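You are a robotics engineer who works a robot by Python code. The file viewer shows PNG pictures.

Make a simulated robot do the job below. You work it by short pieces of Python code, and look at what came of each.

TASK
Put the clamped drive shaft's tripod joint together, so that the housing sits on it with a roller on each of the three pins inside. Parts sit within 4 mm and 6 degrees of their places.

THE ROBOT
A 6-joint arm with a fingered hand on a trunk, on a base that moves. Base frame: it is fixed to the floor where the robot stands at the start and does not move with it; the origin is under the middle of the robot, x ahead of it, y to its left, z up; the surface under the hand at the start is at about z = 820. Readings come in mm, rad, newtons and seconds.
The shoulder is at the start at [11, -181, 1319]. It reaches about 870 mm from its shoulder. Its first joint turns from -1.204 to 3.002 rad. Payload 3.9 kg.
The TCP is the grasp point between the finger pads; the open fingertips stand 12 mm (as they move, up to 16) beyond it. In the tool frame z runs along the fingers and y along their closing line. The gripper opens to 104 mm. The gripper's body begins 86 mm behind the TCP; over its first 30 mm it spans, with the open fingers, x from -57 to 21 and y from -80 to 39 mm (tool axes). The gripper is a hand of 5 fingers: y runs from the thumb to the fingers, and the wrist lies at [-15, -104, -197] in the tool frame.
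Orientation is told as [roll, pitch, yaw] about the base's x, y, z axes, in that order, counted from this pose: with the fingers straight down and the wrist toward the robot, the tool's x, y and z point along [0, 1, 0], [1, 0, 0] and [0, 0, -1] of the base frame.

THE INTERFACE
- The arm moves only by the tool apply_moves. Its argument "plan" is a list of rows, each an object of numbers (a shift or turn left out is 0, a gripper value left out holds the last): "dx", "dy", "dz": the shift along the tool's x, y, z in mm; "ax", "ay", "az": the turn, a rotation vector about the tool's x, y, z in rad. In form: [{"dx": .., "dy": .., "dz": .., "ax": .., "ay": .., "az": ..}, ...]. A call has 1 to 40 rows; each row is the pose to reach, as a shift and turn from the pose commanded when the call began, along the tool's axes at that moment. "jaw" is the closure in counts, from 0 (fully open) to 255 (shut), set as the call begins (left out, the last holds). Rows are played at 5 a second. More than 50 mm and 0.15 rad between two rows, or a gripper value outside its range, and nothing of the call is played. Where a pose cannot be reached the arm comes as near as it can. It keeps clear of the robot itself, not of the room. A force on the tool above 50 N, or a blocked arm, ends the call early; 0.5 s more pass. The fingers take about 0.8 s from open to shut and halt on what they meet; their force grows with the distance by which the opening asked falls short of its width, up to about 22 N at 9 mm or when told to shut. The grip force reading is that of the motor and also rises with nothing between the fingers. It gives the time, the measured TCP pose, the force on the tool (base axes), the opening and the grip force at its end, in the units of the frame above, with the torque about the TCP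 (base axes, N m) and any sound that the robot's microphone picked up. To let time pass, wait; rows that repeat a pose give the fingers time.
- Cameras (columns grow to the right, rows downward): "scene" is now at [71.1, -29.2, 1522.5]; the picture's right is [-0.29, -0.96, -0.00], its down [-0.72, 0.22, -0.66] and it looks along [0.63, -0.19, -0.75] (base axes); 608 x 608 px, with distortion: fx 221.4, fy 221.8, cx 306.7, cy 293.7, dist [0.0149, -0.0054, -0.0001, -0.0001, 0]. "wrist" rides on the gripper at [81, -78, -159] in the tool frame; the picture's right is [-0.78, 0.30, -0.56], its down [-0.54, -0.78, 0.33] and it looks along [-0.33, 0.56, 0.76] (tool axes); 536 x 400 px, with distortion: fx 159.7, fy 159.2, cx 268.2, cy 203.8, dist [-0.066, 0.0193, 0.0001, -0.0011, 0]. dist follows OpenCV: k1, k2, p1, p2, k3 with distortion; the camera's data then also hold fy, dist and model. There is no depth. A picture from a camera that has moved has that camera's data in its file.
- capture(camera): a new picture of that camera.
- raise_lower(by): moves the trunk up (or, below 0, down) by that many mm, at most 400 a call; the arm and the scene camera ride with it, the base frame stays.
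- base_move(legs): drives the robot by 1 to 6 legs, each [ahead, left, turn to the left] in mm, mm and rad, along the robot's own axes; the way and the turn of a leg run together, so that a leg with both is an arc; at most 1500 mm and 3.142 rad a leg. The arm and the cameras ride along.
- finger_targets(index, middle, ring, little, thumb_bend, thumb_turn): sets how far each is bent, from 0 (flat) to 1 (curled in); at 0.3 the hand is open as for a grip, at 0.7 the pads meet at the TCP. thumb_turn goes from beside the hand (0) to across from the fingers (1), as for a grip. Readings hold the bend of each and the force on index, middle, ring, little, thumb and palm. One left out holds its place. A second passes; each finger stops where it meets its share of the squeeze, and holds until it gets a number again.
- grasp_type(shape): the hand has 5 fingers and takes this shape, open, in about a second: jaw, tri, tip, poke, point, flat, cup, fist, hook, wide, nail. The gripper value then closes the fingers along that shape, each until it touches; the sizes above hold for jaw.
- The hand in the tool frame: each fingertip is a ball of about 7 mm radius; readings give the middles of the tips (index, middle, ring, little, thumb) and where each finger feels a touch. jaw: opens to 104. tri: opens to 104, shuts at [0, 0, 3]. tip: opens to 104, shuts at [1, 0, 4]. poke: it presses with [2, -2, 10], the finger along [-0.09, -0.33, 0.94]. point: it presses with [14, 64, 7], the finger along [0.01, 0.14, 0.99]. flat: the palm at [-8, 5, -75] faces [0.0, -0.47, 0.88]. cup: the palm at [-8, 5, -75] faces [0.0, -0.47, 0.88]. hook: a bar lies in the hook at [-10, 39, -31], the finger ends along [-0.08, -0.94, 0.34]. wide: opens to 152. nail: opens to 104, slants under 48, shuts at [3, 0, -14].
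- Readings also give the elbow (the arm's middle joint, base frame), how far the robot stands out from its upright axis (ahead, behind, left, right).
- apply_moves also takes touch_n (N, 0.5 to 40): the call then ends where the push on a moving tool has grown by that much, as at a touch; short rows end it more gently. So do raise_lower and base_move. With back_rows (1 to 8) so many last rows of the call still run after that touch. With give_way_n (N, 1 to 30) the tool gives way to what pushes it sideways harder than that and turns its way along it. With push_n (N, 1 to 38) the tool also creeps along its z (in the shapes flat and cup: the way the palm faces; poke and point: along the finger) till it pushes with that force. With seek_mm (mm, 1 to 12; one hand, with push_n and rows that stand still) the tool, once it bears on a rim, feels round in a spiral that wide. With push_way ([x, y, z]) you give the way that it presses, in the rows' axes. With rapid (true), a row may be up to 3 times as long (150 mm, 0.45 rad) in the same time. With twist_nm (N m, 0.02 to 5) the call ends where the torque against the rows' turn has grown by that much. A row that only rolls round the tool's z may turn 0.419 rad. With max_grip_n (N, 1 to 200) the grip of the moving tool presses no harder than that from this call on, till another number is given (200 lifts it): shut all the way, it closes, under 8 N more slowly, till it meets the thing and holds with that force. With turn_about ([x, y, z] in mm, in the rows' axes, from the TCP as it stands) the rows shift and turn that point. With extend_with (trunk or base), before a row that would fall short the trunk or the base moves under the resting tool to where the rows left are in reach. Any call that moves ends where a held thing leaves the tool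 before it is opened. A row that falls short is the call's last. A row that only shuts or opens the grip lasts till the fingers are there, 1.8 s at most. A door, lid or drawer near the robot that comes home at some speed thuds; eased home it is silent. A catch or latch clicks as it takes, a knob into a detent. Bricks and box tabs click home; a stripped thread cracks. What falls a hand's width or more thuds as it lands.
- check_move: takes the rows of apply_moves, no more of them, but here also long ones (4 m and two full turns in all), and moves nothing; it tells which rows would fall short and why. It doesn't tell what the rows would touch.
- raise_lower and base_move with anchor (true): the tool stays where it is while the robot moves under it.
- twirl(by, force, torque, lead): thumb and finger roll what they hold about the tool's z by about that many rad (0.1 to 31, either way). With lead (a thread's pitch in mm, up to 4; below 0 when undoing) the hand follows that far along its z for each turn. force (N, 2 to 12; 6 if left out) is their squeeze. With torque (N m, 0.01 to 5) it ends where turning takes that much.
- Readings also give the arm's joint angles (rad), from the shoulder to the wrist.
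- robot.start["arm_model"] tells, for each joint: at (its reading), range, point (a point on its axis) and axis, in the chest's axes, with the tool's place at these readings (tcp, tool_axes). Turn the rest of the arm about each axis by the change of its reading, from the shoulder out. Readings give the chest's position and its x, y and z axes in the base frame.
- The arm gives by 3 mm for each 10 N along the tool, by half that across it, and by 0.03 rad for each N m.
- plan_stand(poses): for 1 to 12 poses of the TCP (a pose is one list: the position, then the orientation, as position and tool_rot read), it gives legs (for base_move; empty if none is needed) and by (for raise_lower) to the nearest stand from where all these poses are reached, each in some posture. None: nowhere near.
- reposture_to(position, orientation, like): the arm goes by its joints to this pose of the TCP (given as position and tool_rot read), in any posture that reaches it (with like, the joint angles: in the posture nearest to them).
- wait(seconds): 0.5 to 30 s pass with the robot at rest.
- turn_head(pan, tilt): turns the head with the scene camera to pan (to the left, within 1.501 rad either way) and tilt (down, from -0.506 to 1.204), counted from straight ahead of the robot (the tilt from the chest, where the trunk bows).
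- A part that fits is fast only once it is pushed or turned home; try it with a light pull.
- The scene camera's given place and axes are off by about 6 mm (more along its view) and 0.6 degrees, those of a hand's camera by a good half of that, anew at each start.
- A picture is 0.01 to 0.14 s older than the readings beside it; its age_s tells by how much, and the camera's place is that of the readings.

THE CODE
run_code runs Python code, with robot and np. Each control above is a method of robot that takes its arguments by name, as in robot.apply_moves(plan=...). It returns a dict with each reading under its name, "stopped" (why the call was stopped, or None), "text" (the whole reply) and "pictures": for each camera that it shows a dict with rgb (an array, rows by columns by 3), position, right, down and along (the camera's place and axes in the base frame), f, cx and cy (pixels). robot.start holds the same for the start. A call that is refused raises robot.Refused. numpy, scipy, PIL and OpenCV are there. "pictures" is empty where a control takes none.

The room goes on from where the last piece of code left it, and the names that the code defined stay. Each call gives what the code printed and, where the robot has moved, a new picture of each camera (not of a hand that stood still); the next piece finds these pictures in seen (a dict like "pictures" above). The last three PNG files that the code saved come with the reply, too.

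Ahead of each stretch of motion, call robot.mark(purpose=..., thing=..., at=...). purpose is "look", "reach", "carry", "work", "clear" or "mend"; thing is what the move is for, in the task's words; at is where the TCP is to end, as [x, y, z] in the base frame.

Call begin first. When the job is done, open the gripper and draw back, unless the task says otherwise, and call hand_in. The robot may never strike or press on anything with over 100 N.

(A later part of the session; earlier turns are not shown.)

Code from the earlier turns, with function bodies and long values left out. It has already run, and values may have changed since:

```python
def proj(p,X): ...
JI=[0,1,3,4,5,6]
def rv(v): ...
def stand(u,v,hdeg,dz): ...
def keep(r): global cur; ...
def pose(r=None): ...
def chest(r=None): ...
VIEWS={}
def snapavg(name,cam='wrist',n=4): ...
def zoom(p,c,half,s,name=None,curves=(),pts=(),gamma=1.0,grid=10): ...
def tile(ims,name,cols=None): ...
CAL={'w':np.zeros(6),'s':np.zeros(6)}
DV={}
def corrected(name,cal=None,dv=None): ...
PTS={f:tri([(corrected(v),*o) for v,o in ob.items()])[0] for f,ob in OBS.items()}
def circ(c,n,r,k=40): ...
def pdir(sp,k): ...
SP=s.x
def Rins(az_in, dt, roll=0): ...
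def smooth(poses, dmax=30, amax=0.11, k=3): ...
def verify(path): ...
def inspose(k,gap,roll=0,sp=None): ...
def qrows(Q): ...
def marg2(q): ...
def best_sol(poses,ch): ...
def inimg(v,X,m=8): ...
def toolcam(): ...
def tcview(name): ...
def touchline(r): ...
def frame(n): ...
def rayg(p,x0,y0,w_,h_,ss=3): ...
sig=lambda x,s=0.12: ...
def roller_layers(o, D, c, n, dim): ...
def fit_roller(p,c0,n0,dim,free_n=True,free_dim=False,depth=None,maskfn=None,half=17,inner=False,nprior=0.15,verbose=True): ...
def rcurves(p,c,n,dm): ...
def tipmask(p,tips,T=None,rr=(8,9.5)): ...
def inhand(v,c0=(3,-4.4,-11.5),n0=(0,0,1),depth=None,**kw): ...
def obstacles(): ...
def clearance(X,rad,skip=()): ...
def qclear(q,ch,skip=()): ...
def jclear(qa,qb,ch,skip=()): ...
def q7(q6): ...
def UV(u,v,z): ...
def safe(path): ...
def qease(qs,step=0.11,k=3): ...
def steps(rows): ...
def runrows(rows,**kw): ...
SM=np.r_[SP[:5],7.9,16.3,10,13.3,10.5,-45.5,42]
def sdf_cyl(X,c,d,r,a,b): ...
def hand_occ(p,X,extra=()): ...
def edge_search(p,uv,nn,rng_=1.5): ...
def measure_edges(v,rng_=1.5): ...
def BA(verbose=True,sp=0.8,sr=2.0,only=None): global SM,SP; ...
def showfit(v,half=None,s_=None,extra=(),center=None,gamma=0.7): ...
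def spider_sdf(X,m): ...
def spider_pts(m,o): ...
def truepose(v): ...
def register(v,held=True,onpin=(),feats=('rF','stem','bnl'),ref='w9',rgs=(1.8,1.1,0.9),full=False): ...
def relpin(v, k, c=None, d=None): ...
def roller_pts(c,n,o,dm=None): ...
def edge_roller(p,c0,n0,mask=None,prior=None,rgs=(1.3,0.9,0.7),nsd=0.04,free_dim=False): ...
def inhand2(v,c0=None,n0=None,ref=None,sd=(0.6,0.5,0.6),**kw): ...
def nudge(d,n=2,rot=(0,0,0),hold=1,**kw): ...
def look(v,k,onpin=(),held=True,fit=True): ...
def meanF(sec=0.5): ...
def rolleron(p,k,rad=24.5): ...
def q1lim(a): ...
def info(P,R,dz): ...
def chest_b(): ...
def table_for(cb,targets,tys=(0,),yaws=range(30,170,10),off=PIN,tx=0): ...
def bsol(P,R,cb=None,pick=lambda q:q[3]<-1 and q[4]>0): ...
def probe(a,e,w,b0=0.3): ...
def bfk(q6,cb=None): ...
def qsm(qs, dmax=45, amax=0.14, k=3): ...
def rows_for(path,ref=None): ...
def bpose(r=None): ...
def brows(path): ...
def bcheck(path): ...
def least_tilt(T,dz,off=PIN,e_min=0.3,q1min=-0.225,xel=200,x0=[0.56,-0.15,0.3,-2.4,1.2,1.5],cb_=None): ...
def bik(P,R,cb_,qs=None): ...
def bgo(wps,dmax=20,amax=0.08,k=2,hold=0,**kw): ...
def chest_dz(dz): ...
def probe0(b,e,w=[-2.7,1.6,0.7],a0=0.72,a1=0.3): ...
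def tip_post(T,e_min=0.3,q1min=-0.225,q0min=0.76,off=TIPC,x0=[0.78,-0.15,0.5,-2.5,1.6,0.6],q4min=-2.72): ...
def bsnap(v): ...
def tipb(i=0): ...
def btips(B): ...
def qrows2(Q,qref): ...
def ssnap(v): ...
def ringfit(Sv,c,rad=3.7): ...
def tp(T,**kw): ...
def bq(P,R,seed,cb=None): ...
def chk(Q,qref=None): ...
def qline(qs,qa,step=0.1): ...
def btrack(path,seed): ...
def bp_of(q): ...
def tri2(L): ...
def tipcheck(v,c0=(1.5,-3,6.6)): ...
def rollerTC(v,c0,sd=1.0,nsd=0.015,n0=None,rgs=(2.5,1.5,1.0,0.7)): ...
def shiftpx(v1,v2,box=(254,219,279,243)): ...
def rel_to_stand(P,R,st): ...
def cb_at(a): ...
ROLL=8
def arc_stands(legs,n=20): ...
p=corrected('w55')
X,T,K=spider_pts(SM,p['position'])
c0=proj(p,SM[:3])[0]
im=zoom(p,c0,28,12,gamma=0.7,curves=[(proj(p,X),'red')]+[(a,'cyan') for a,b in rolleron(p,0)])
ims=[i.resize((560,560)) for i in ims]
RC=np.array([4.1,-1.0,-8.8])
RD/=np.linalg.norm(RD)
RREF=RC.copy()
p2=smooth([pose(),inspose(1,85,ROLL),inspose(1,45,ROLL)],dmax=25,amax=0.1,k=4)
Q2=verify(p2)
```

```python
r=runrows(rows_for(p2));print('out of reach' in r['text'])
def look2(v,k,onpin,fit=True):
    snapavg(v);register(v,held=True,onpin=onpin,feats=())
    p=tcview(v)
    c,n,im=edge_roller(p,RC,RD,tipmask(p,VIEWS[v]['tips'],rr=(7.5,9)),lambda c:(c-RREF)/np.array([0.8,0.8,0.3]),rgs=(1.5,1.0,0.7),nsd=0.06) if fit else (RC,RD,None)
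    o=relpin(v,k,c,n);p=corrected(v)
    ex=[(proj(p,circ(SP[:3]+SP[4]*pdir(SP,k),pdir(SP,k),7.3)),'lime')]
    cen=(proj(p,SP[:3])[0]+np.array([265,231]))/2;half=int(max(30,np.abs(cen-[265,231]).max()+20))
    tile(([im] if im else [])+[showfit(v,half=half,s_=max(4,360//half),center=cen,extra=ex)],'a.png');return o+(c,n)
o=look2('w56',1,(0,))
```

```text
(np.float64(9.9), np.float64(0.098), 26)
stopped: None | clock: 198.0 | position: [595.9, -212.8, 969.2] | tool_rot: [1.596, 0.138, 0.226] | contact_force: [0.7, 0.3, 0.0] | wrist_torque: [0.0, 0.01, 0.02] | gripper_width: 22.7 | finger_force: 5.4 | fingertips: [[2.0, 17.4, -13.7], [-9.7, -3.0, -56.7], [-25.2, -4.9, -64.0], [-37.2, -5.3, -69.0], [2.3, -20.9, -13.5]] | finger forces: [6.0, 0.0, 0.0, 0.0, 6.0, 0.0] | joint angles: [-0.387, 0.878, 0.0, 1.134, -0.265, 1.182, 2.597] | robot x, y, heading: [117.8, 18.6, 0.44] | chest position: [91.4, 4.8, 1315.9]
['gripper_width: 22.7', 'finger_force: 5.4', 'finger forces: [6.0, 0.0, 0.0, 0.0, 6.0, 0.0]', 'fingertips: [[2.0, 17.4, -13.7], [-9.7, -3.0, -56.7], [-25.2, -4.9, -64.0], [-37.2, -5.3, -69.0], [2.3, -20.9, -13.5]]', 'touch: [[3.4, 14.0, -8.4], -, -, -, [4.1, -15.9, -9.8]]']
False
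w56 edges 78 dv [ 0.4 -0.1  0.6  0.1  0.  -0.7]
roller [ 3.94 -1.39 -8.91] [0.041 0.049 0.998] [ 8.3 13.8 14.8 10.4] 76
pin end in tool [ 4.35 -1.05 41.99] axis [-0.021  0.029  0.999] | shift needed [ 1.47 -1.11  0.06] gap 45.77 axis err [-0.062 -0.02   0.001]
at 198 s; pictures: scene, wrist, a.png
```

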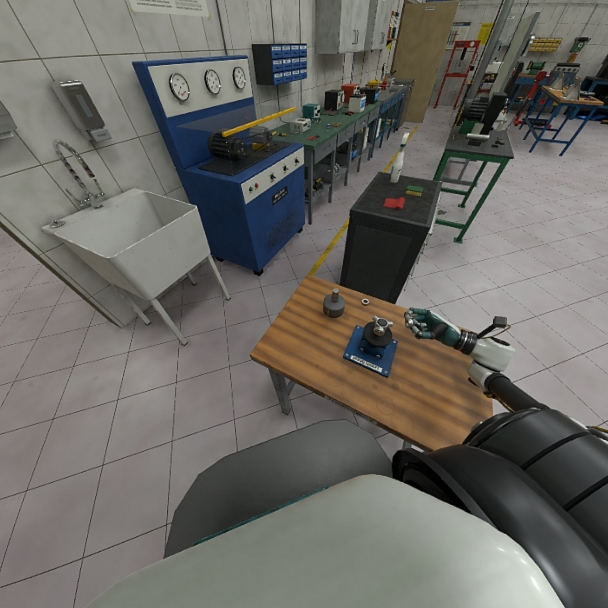

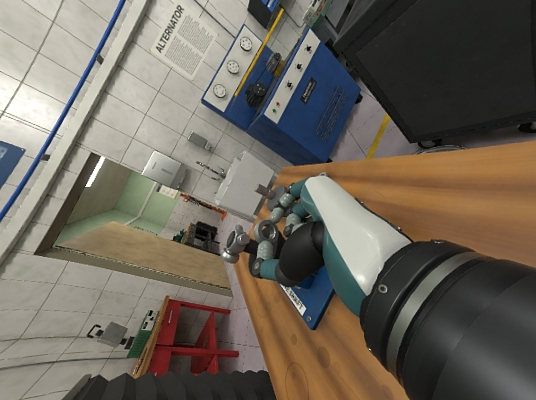

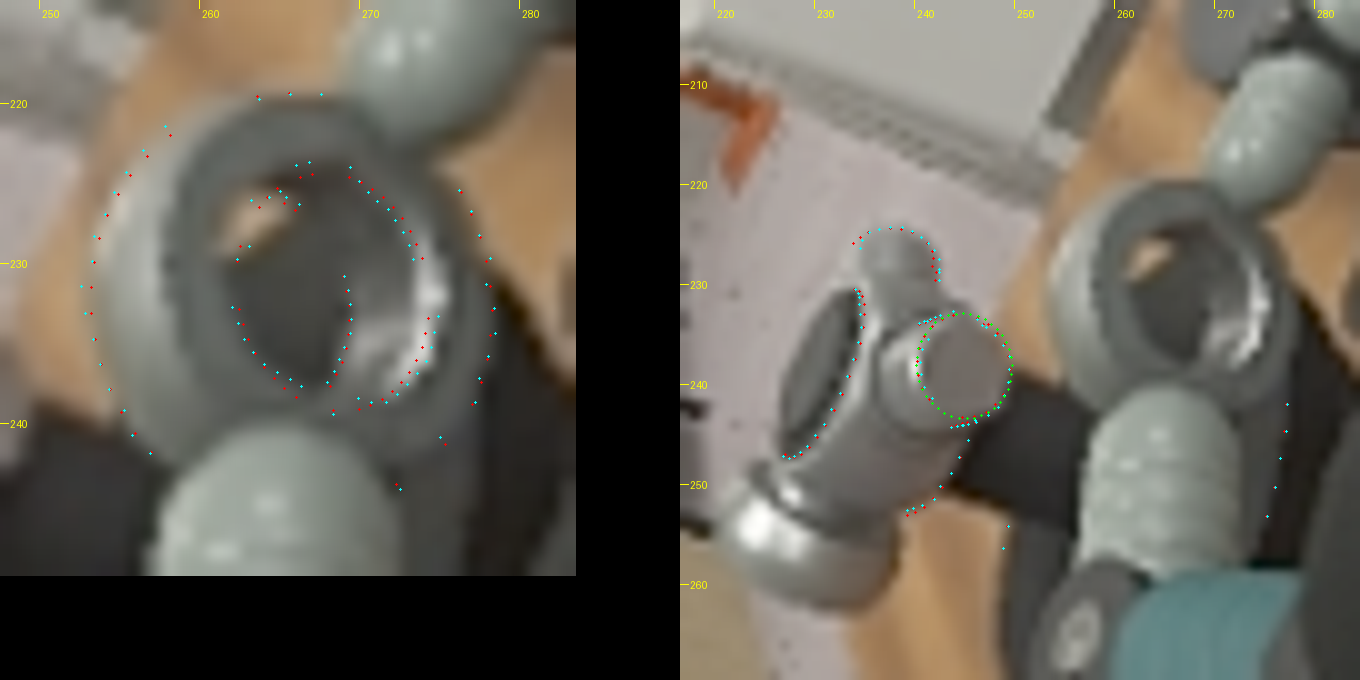

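```python
RD=np.array([0.0,0.032,1.0]);RD/=np.linalg.norm(RD)
off,gap,a=relpin('w56',1,RC,RD)
rot=np.cross(RD,a);print(rot)
d=off+a*(gap-7)
def about(d,rot,fr):
    rows=[]
    for f in fr:
        dd=np.array(d)*f+RC-rv(np.array(rot)*min(1,f*1.5))@RC;rr=np.array(rot)*min(1,f*1.5)
        rows.append(dict(dx=float(dd[0]),dy=float(dd[1]),dz=float(dd[2]),ax=float(rr[0]),ay=float(rr[1]),az=float(rr[2])))
    return rows
r=runrows(about(d,rot,[0.08,0.25,0.5,0.73,0.9,1,1]))
o=look2('w57',1,(0,))
print('with RC');relpin('w57',1,RC,RD)
```

```text
pin end in tool [ 4.35 -1.05 41.99] axis [-0.021  0.029  0.999] | shift needed [ 1.31 -1.49  0.07] gap 45.65 axis err [-0.021 -0.003 -0.   ]
[ 0.003 -0.021  0.001]
(np.float64(9.6), np.float64(0.008), 7)
stopped: None | clock: 199.8 | position: [587.1, -175.3, 969.8] | tool_rot: [1.573, 0.136, 0.236] | contact_force: [0.2, 0.7, -0.2] | wrist_torque: [0.03, 0.02, 0.01] | gripper_width: 22.7 | finger_force: 5.0 | fingertips: [[2.0, 17.4, -13.7], [-9.7, -3.0, -56.7], [-25.2, -4.9, -64.0], [-37.2, -5.3, -69.0], [2.3, -20.9, -13.5]] | finger forces: [6.0, 0.0, 0.1, 0.0, 6.0, 0.0] | joint angles: [-0.435, 0.866, 0.0, 1.286, -0.284, 1.051, 2.59] | robot x, y, heading: [117.8, 18.6, 0.44] | chest position: [91.3, 4.9, 1315.9]
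['gripper_width: 22.7', 'finger_force: 5.0', 'finger forces: [6.0, 0.0, 0.1, 0.0, 6.0, 0.0]', 'fingertips: [[2.0, 17.4, -13.7], [-9.7, -3.0, -56.7], [-25.2, -4.9, -64.0], [-37.2, -5.3, -69.0], [2.3, -20.9, -13.5]]', 'touch: [[4.2, 13.7, -7.8], -, -, -, [4.1, -15.7, -9.1]]']
w57 edges 31 dv [ 0.5 -0.4  0.1  0.6  0.1 -0.2]
roller [ 4.49 -0.98 -8.6 ] [-0.02   0.017  1.   ] [ 8.3 13.8 14.8 10.4] 86
pin end in tool [ 4.56 -0.89  3.89] axis [0.003 0.038 0.999] | shift needed [ 0.03 -0.39  0.01] gap 7.38 axis err [ 0.023  0.021 -0.   ]
with RC
pin end in tool [ 4.56 -0.89  3.89] axis [0.003 0.038 0.999] | shift needed [ 0.42 -0.37  0.01] gap 7.59 axis err [ 0.003  0.006 -0.   ]
at 200 s; pictures: scene, wrist, a.png
```

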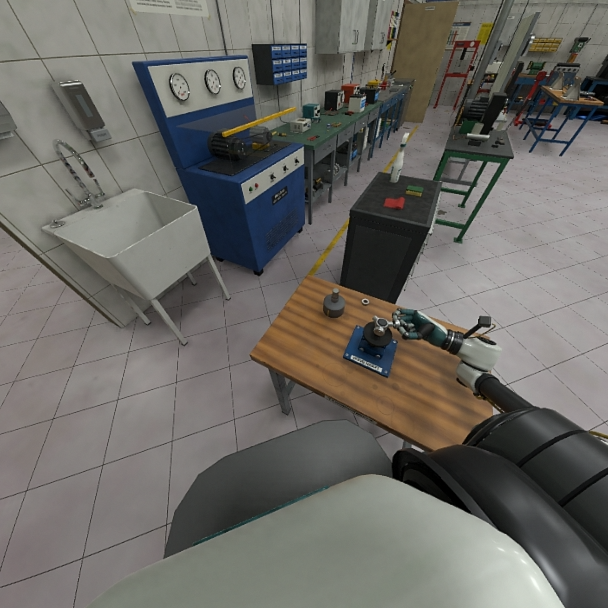

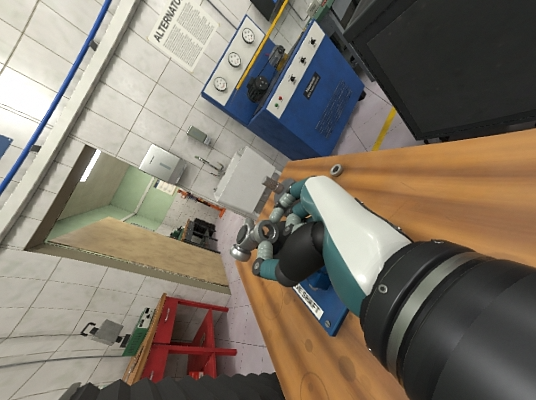

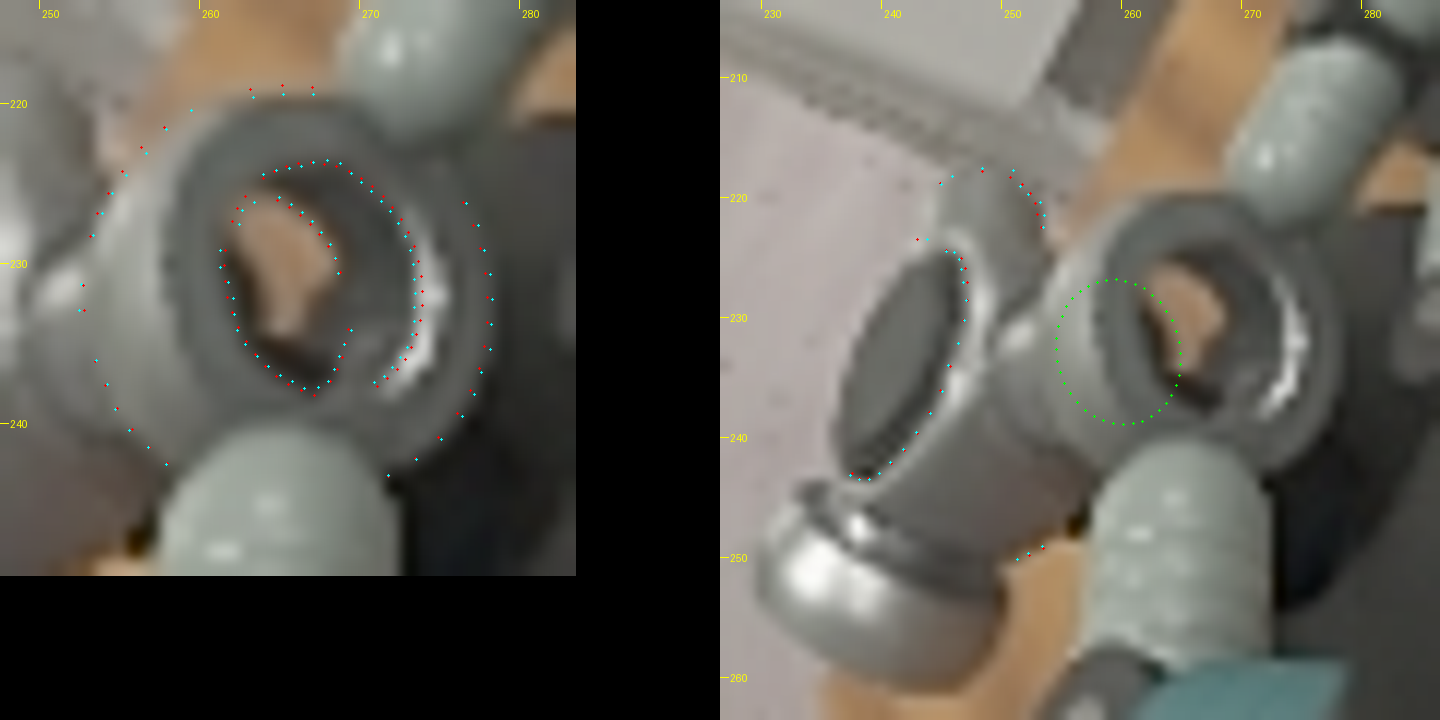

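```python
off,gap,a=relpin('w57',1,RC,RD)
off=np.array([0.3,-0.4,0])
robot.mark(purpose='carry', thing='recovered roller onto the second pin', at=[float(t) for t in inspose(1,-11,ROLL)[0]])
P57=pose()
def slide(off,a,ts,**kw):
    rows=[dict(zip(('dx','dy','dz'),map(float,np.array(off)+a*t))) for t in ts]
    r=keep(robot.apply_moves(plan=rows,**kw));Rm=pose()[1]
    print(r['stopped'],'F(tool)',(Rm.T@np.array(r['contact_force'])).round(1),'T',(Rm.T@np.array(r['wrist_torque'])).round(3),touchline(r));return r
r=slide(off,a,[2,4,5.5,6.8,8,9.2,10.4,11.6],touch_n=2.5)
print('advance',((pose()[0]-P57[0])@P57[1]).round(2))
o=look2('w58',1,(0,))
```

```text
pin end in tool [ 4.56 -0.89  3.89] axis [0.003 0.038 0.999] | shift needed [ 0.42 -0.37  0.01] gap 7.59 axis err [ 0.003  0.006 -0.   ]
None F(tool) [-0.4 -0.3 -0. ] T [-0.028  0.021  0.027] ['gripper_width: 22.0', 'finger_force: 5.4', 'finger forces: [5.2, 0.0, 0.1, 0.1, 5.3, 0.0]', 'fingertips: [[3.4, 18.2, -12.4], [-9.7, -3.0, -56.7], [-25.2, -4.9, -64.0], [-37.2, -5.3, -69.0], [3.4, -21.4, -13.8]]', 'touch: [[4.5, 14.5, -8.7], -, -, -, [5.3, -16.0, -8.8]]']
advance [ 1.4  -0.63 13.17]
w58 edges 24 dv [ 0.7  0.2  0.4 -0.2  0.6 -0.2]
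roller [ 4.96 -1.27 -8.62] [-0.056 -0.048  0.997] [ 8.3 13.8 14.8 10.4] 72
pin end in tool [ 3.83  0.11 -9.52] axis [0.004 0.038 0.999] | shift needed [-1.12  1.41 -0.05] gap -5.94 axis err [0.06  0.086 0.002]
at 202 s; pictures: scene, wrist, a.png
```

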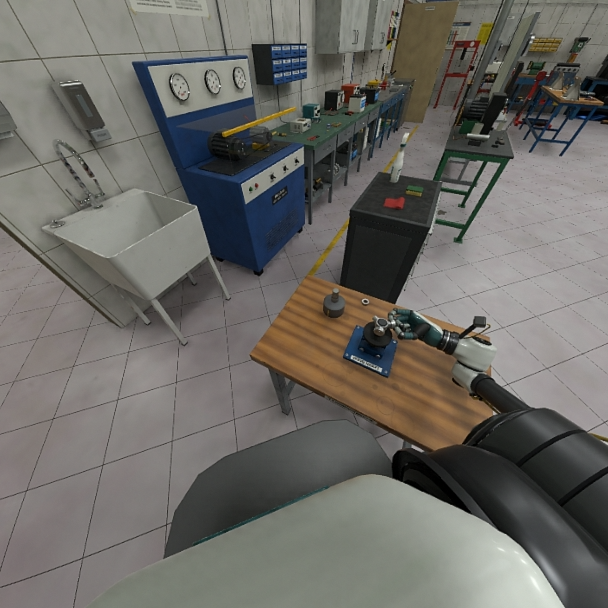

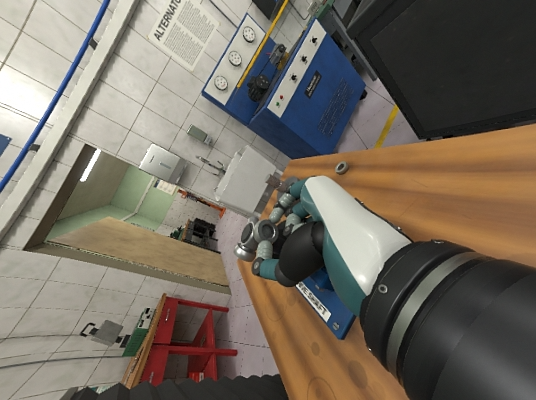

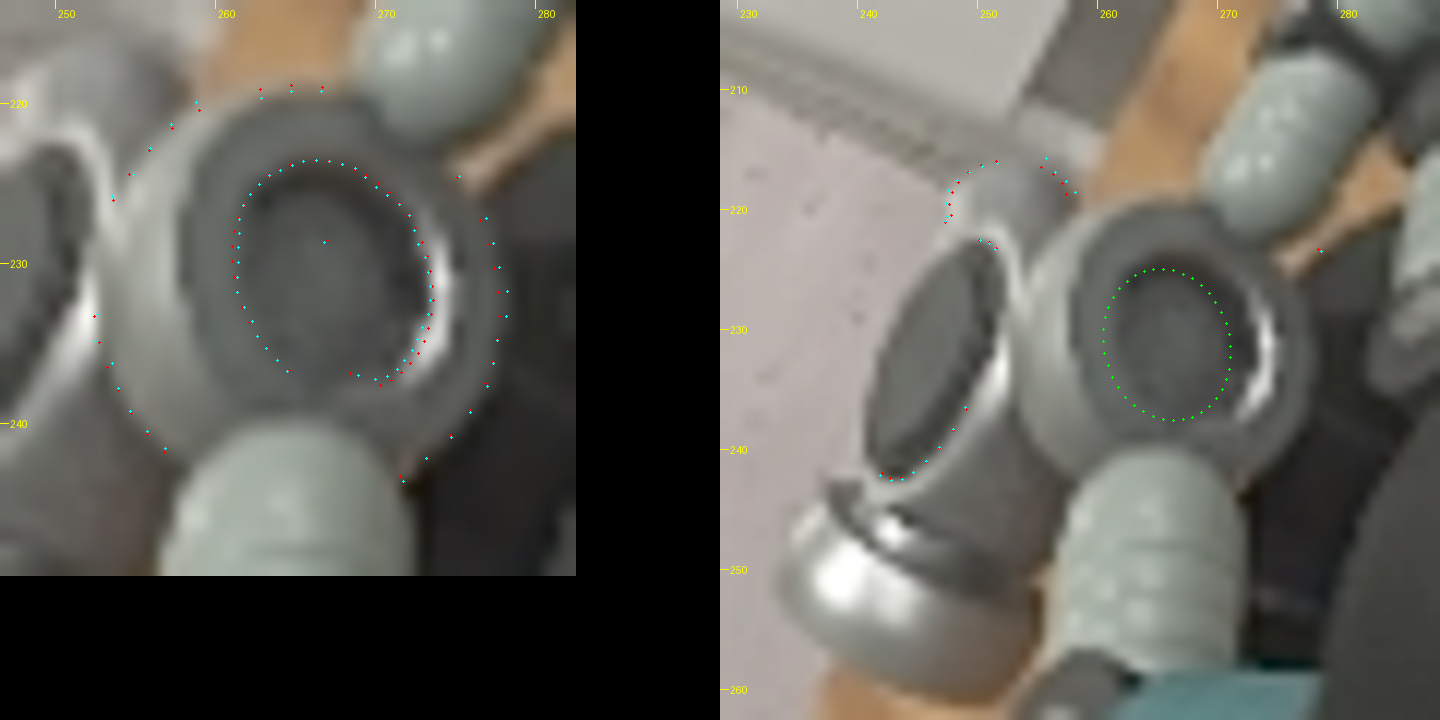

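```python
P58=pose()
r=slide([-0.15,0.1,0],a,[1.2,2.4,3.6,4.6,5.5,6.3,7.0,7.6],touch_n=3)
print('advance',((pose()[0]-P58[0])@P58[1]).round(2))
o=look2('w59',1,(0,));meanF()
```

```text
stopped in row 8: the force on the tool changed by as much as was asked; the commanded pose now lies on the row's line, as far along as the tool got F(tool) [-1.4  0.3 -0.8] T [-0.016  0.029 -0.017] ['gripper_width: 22.0', 'finger_force: 4.4', 'finger forces: [5.6, 0.0, 0.0, 0.0, 5.5, 0.1]', 'fingertips: [[3.4, 18.2, -12.4], [-9.7, -3.0, -56.7], [-25.2, -4.9, -64.0], [-37.2, -5.3, -69.0], [3.4, -21.4, -13.8]]', 'touch: [[3.3, 13.2, -10.0], -, -, -, [5.8, -15.9, -9.2]]']
advance [-0.46  1.13  3.14]
w59 edges 29 dv [ 0.5  0.2  0.2 -0.4  0.4 -0.1]
roller [ 4.79 -1.29 -8.74] [0.06  0.081 0.995] [ 8.3 13.8 14.8 10.4] 66
pin end in tool [  4.11  -0.81 -12.7 ] axis [0.003 0.036 0.999] | shift needed [-0.67  0.62 -0.02] gap -9.04 axis err [-0.057 -0.044  0.004]
mean F(tool) [-0.91 -0.65 -0.71] torque(tool) [-0.    -0.004 -0.061] [6.0, 0.0, 0.0, 0.1, 7.2, 0.1]
at 205 s; pictures: scene, wrist, a.png
```

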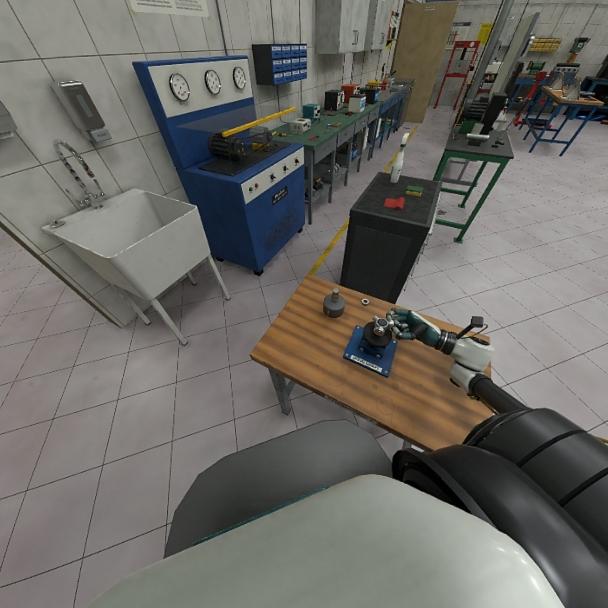

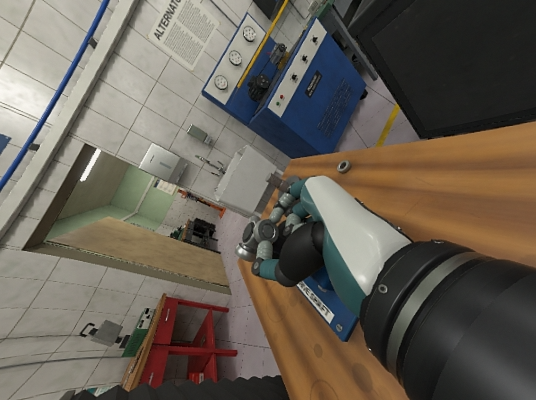

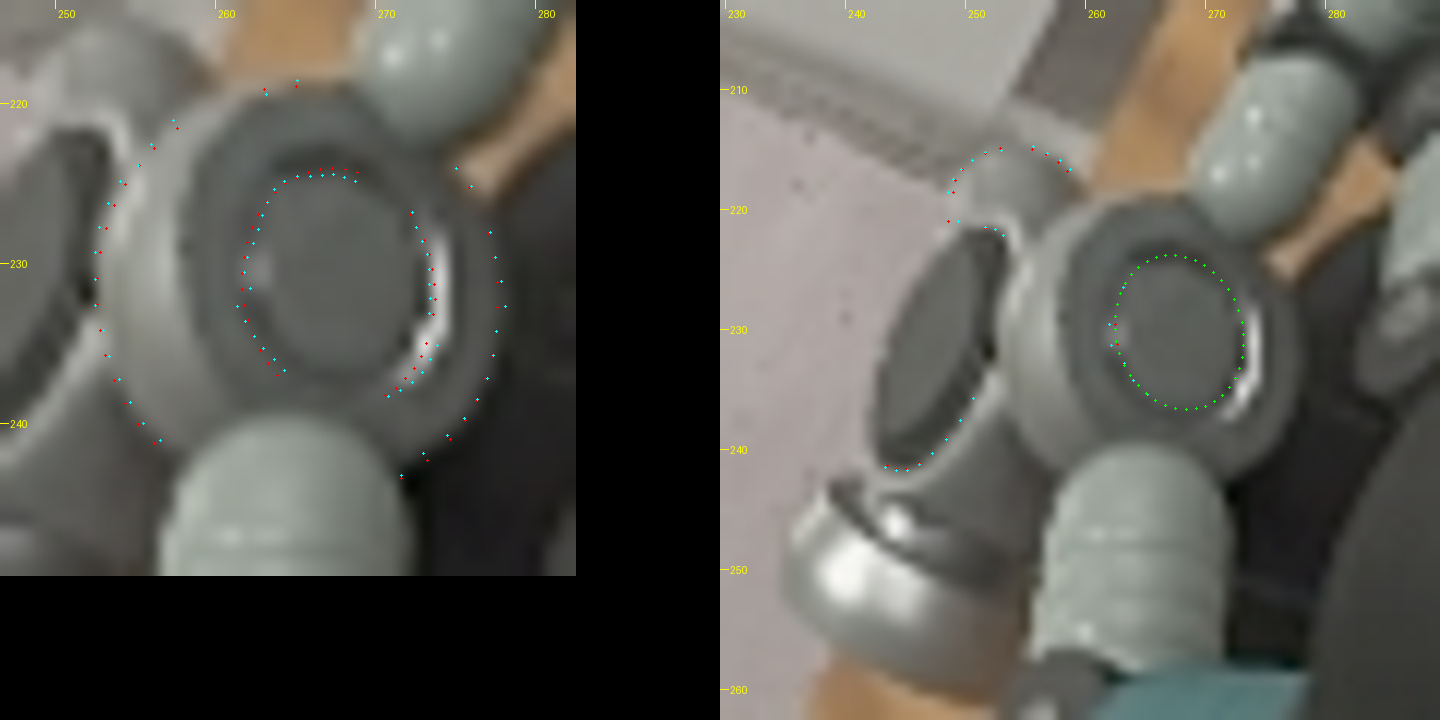

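```python
P59=pose()
r=slide([-0.45,-0.3,0],a,[0,0.6,1.2,1.8,2.4,2.9,2.9],touch_n=4)
print('advance',((pose()[0]-P59[0])@P59[1]).round(2))
meanF();o=look2('w60',1,(0,))
```

```text
None F(tool) [-0.8 -0.6 -4.2] T [-0.024  0.049  0.02 ] ['gripper_width: 23.7', 'finger_force: 5.1', 'finger forces: [7.1, 0.1, 0.0, 0.0, 7.6, 0.0]', 'fingertips: [[2.7, 18.0, -14.1], [-9.7, -3.0, -56.7], [-25.2, -4.9, -64.0], [-37.2, -5.3, -69.0], [1.8, -20.4, -15.5]]', 'touch: [[5.3, 13.7, -9.0], -, -, -, [3.9, -15.6, -9.1]]']
advance [ 0.69 -0.06  1.85]
mean F(tool) [-0.73 -0.74 -3.55] torque(tool) [ 0.001  0.005 -0.022] [7.3, 0.0, 0.1, 0.0, 7.5, 0.0]
w60 edges 30 dv [ 1.6 -0.2  0.2  0.2  1.5 -0.3]
roller [ 4.68 -0.52 -8.82] [-0.053  0.021  0.998] [ 8.3 13.8 14.8 10.4] 67
pin end in tool [  4.79  -1.37 -14.72] axis [0.003 0.033 0.999] | shift needed [ 0.12 -0.66  0.02] gap -11.03 axis err [0.056 0.011 0.001]
at 207 s; pictures: scene, wrist, a.png
```

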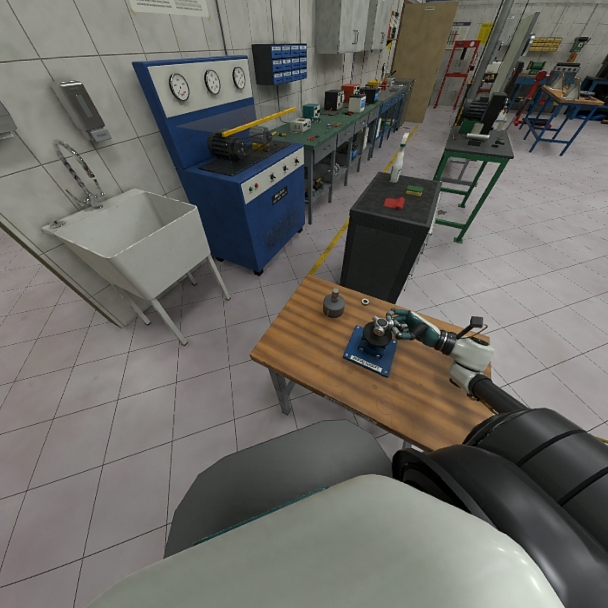

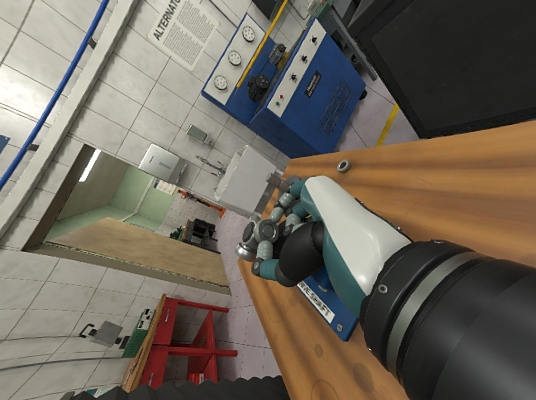

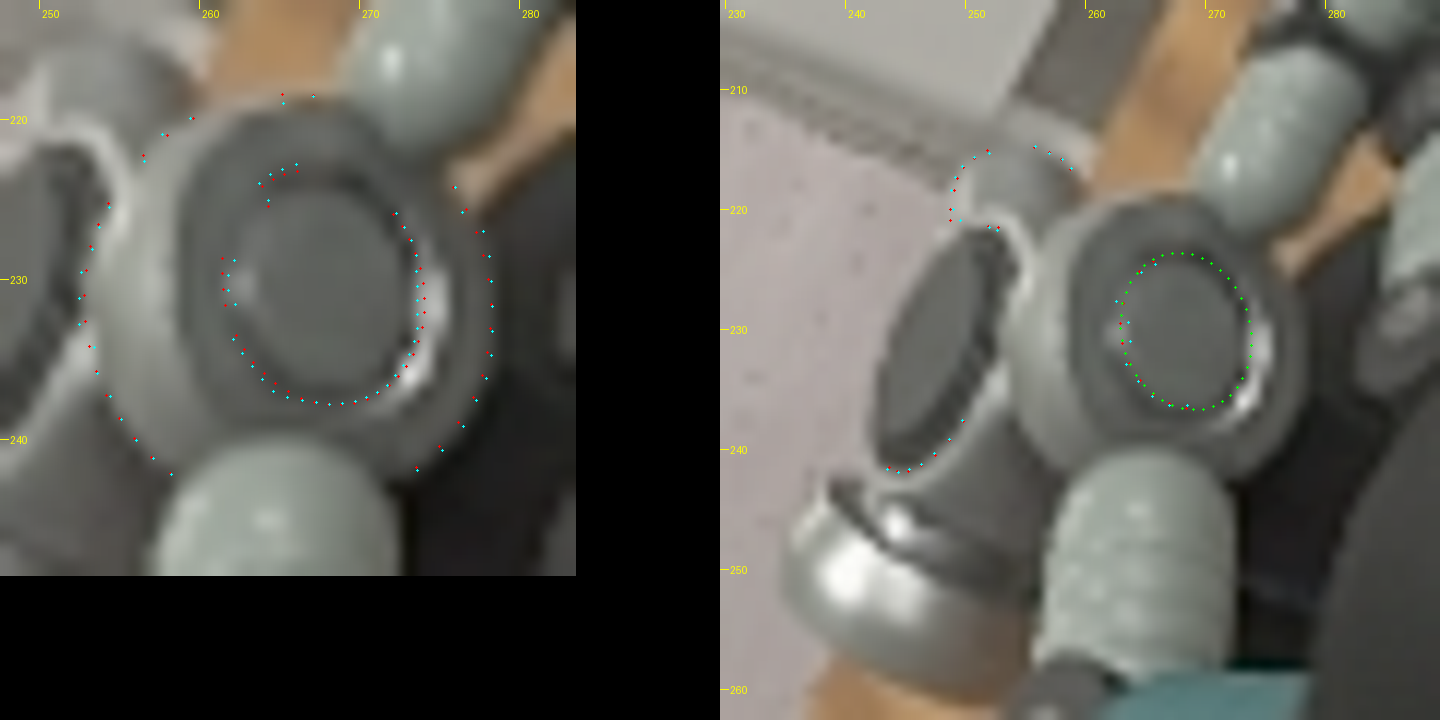

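```python
tile([zoom(corrected(v),(262,232),24,14,gamma=0.7) for v in ('w23','w60')],'z.png')
RC2=RC.copy();RD2=RD.copy()
RCn=np.array([3.7,-3.8,-11.4]);RDn=np.array([-0.01,0.005,1.])
def inspose2(k,gap,roll,RC_=RCn,RD_=RDn):
    R=Rins(SP[3]+120*k+180,RD_,roll);return SP[:3]+(SP[4]+5+gap)*pdir(SP,k)-R@RC_,R
sds=np.array([q7(q) for q in [[0.33,0.12,1.79,0.27,-1.49,-0.2],[0.36,-0.02,1.65,1.53,1.63,-0.43],[0.3,0.5,1.4,-1.1,1.26,-2.5],[0.3,0.5,1.4,-1.1,1.26,2.6],[0.3,0.45,1.25,2.0,-1.2,0],[0.3,0.3,1.4,-2,1.2,1.5],[0.3,0.8,1.4,-0.5,1.0,2.5],[0.3,0.5,1.4,1.0,-1.0,0.5],[0.3,0.5,1.4,-1.0,-1.0,1.5],[0.3,0.5,1.4,1.0,1.0,-1.5],[0.3,0.5,1.4,0.0,1.0,0],[0.3,0.5,1.4,-1.5,-1.5,2.5]]])
def allsol(poses,ch,mmin=0.15):
    q,m=best_sol(poses,ch);out=[]
    for i in range(len(poses)):
        L=[]
        for j in np.argsort(-m[i]):
            if m[i,j]>mmin and not any(np.abs(q[i,j]-o[0]).max()<0.1 for o in L): L.append((q[i,j],m[i,j]))
        out.append(L)
    return out
res=[];rolls=[-45,-30,-15,0,15,30,45,60]
for st in [(u,655,h) for u in (120,200,280,360,440,520) for h in (-130,-115,-100,-85,-70,-55)]:
  for dz in (0,-110):
    ch=stand(*st,dz)
    A_=allsol([inspose2(2,0,ro) for ro in rolls],ch)
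    for ro,L in zip(rolls,A_):
        for q,m in L: res.append((st,dz,ro,round(m,2),q[JI].round(2),qclear(q,ch,skip=('spider','shaft','boot'))))
res=[x for x in res if x[5][0]>10]
print(len(res))
for x in sorted(res,key=lambda x:-x[3])[:40]: print(x)
```

```text
157
((520, 655, -85), 0, 60, np.float64(0.53), array([ 0.19,  0.28,  1.42, -0.72, -1.33, -2.4 ]), (43.5, 'stem', 33))
((520, 655, -85), 0, -15, np.float64(0.52), array([ 0.25,  0.28,  1.31,  1.68,  1.49, -0.19]), (10.2, 'stem', 22))
((520, 655, -85), 0, 0, np.float64(0.49), array([ 0.25,  0.3 ,  1.38,  1.86,  1.52, -0.07]), (19.4, 'stem', 22))
((520, 655, -85), 0, 45, np.float64(0.49), array([ 0.23,  0.25,  1.29, -0.9 , -1.36, -2.52]), (35.8, 'stem', 32))
((520, 655, -100), -110, 45, np.float64(0.47), array([ 0.47,  0.15,  1.68,  2.3 ,  1.52, -0.  ]), (46.0, 'stem', 18))
((520, 655, -85), 0, 15, np.float64(0.46), array([0.25, 0.35, 1.46, 2.06, 1.55, 0.07]), (29.0, 'stem', 22))
((520, 655, -70), 0, 60, np.float64(0.46), array([-0.17,  0.65,  1.64, -0.38, -1.54, -2.08]), (34.6, 'stem', 33))
((520, 655, -85), -110, -15, np.float64(0.45), array([ 0.21,  0.39,  1.7 ,  1.81,  1.56, -0.53]), (10.2, 'stem', 22))
((440, 655, -85), 0, 15, np.float64(0.44), array([0.33, 0.15, 1.4 , 1.86, 1.56, 0.05]), (29.0, 'stem', 22))
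((440, 655, -85), 0, 45, np.float64(0.44), array([0.29, 0.25, 1.58, 2.27, 1.57, 0.35]), (46.0, 'stem', 18))
((520, 655, -85), 0, 30, np.float64(0.44), array([0.23, 0.4 , 1.54, 2.28, 1.56, 0.23]), (38.3, 'stem', 22))
((360, 655, -70), 0, 60, np.float64(0.43), array([ 0.19,  0.2 ,  1.44, -0.83, -1.57, -2.26]), (29.5, 'stem', 32))
((440, 655, -85), 0, 30, np.float64(0.43), array([0.32, 0.19, 1.49, 2.06, 1.57, 0.19]), (38.3, 'stem', 22))
((440, 655, -85), -110, -15, np.float64(0.43), array([ 0.3 ,  0.14,  1.64,  1.57,  1.51, -0.56]), (10.2, 'stem', 22))
((440, 655, -70), 0, 60, np.float64(0.43), array([ 0.03,  0.4 ,  1.57, -0.62, -1.58, -2.22]), (30.6, 'stem', 32))
((440, 655, -85), -110, 0, np.float64(0.42), array([ 0.33,  0.16,  1.67,  1.72,  1.59, -0.42]), (19.4, 'stem', 22))
((520, 655, -100), 0, 45, np.float64(0.42), array([0.41, 0.12, 1.43, 2.23, 1.32, 0.25]), (46.0, 'stem', 18))
((440, 655, -85), 0, 0, np.float64(0.41), array([ 0.34,  0.12,  1.31,  1.68,  1.55, -0.07]), (19.4, 'stem', 22))
((520, 655, -100), -110, 30, np.float64(0.41), array([ 0.46,  0.09,  1.63,  2.08,  1.47, -0.16]), (38.3, 'stem', 22))
((520, 655, -70), 0, 45, np.float64(0.41), array([-0.09,  0.57,  1.52, -0.55, -1.6 , -2.3 ]), (23.9, 'stem', 32))
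((520, 655, -100), 0, 60, np.float64(0.4), array([0.38, 0.18, 1.5 , 2.46, 1.3 , 0.38]), (48.7, 'stem', 18))
((440, 655, -85), 0, -15, np.float64(0.39), array([ 0.34,  0.1 ,  1.23,  1.51,  1.53, -0.2 ]), (10.2, 'stem', 22))
((440, 655, -70), 0, 45, np.float64(0.39), array([ 0.08,  0.36,  1.44, -0.77, -1.62, -2.4 ]), (19.7, 'stem', 32))
((520, 655, -70), 0, 30, np.float64(0.39), array([-0.04,  0.52,  1.39, -0.72, -1.62, -2.48]), (13.0, 'stem', 32))
((360, 655, -85), 0, 60, np.float64(0.38), array([0.35, 0.09, 1.57, 2.26, 1.54, 0.51]), (48.7, 'stem', 18))
((360, 655, -70), 0, 45, np.float64(0.38), array([ 0.24,  0.18,  1.31, -0.96, -1.63, -2.41]), (19.0, 'stem', 32))
((520, 655, -85), 0, 30, np.float64(0.38), array([ 0.26,  0.23,  1.17, -1.06, -1.39, -2.62]), (27.5, 'stem', 32))
((440, 655, -85), 0, 60, np.float64(0.37), array([0.26, 0.32, 1.65, 2.49, 1.55, 0.54]), (48.7, 'stem', 18))
((440, 655, -85), 0, 60, np.float64(0.37), array([ 0.28,  0.09,  1.34, -0.91, -1.35, -2.39]), (42.6, 'stem', 32))
((520, 655, -100), 0, 30, np.float64(0.37), array([0.43, 0.07, 1.34, 2.  , 1.32, 0.14]), (38.3, 'stem', 22))
((520, 655, -85), -110, 0, np.float64(0.37), array([ 0.24,  0.41,  1.73,  1.97,  1.64, -0.38]), (19.4, 'stem', 22))
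((520, 655, -85), -110, 60, np.float64(0.37), array([ 0.28,  0.34,  1.67, -0.63, -1.57, -2.63]), (27.4, 'stem', 32))
((440, 655, -85), 0, 30, np.float64(0.36), array([ 0.35,  0.07,  1.07, -1.22, -1.44, -2.59]), (24.1, 'stem', 32))
((440, 655, -85), 0, 45, np.float64(0.36), array([ 0.32,  0.07,  1.21, -1.07, -1.4 , -2.5 ]), (33.5, 'stem', 32))
((440, 655, -70), 0, 30, np.float64(0.36), array([ 0.12,  0.34,  1.31, -0.92, -1.65, -2.55]), (10.1, 'stem', 32))
((520, 655, -100), -110, 15, np.float64(0.36), array([ 0.45,  0.05,  1.58,  1.88,  1.4 , -0.29]), (29.0, 'stem', 22))
((520, 655, -85), 0, 45, np.float64(0.36), array([0.21, 0.48, 1.6 , 2.5 , 1.56, 0.41]), (46.0, 'stem', 18))
((520, 655, -70), -110, 60, np.float64(0.35), array([-0.71,  1.63,  2.05,  0.45, -1.65, -1.34]), (36.4, 'stem', 34))
((360, 655, -85), 0, 45, np.float64(0.34), array([0.39, 0.04, 1.47, 2.06, 1.56, 0.36]), (46.0, 'stem', 18))
((440, 655, -85), -110, 15, np.float64(0.34), array([ 0.35,  0.19,  1.72,  1.9 ,  1.66, -0.27]), (26.2, 'table', 27))
at 207 s; pictures: z.png
```

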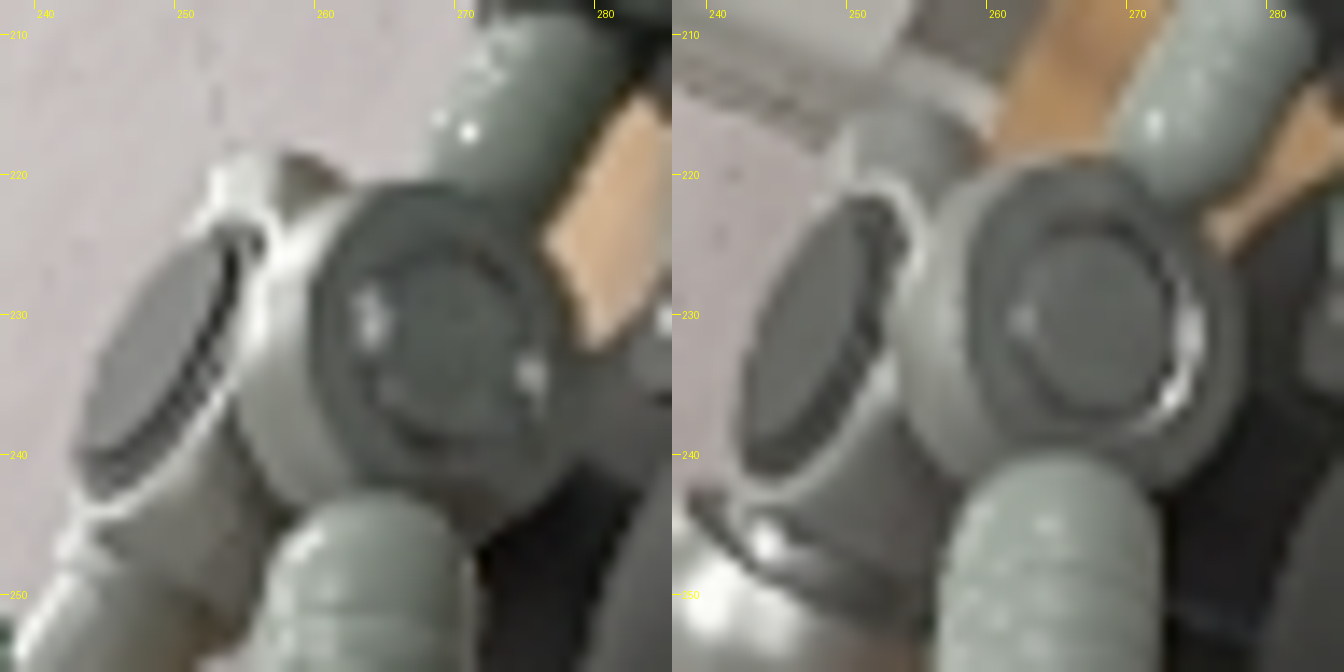

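```python
r=slide([-0.35,-0.3,0],a,[0.3,0.8,1.3,1.3,1.3],touch_n=5)
meanF();o=look2('w61',1,(0,))
tile([zoom(corrected(v),(262,232),24,14,gamma=0.7) for v in ('w60','w61')],'z.png')
print('spider shift',shiftpx('w60','w61',box=(236,216,252,254)),'roller shift',shiftpx('w60','w61',box=(256,219,279,239)))
print('59-60',shiftpx('w59','w60',box=(236,216,252,254)),'roller shift',shiftpx('w59','w60',box=(256,219,279,239)))
```

```text
None F(tool) [ 0.6 -1.  -3.8] T [ 0.035  0.032 -0.019] ['mean force: [0.33, -5.11, 0.82]', 'gripper_width: 24.0', 'finger_force: 5.3', 'finger forces: [7.2, 0.0, 0.1, 0.1, 7.9, 0.0]', 'fingertips: [[2.7, 18.0, -14.1], [-9.7, -3.0, -56.7], [-25.2, -4.9, -64.0], [-37.2, -5.3, -69.0], [1.8, -20.4, -15.5]]', 'touch: [[4.9, 13.9, -10.4], -, -, -, [4.4, -15.3, -8.4]]']
mean F(tool) [ 0.34 -1.12 -4.42] torque(tool) [0.034 0.027 0.003] [7.3, 0.0, 0.1, 0.0, 7.9, 0.0]
w61 edges 35 dv [-0.2  0.5  0.3 -0.8 -0.  -0.3]
roller [ 4.64 -0.5  -8.77] [0.041 0.254 0.966] [ 8.3 13.8 14.8 10.4] 63
pin end in tool [  4.87  -0.15 -16.11] axis [0.001 0.037 0.999] | shift needed [ 0.25  0.62 -0.02] gap -12.42 axis err [-0.039 -0.217  0.033]
spider shift (0.989, array([-0.012, -0.389])) roller shift (0.969, array([ 0.164, -0.384]))
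59-60 (0.995, array([0.051, 0.09 ])) roller shift (0.91, array([0.429, 0.01 ]))
at 209 s; pictures: scene, wrist, a.png, z.png
```

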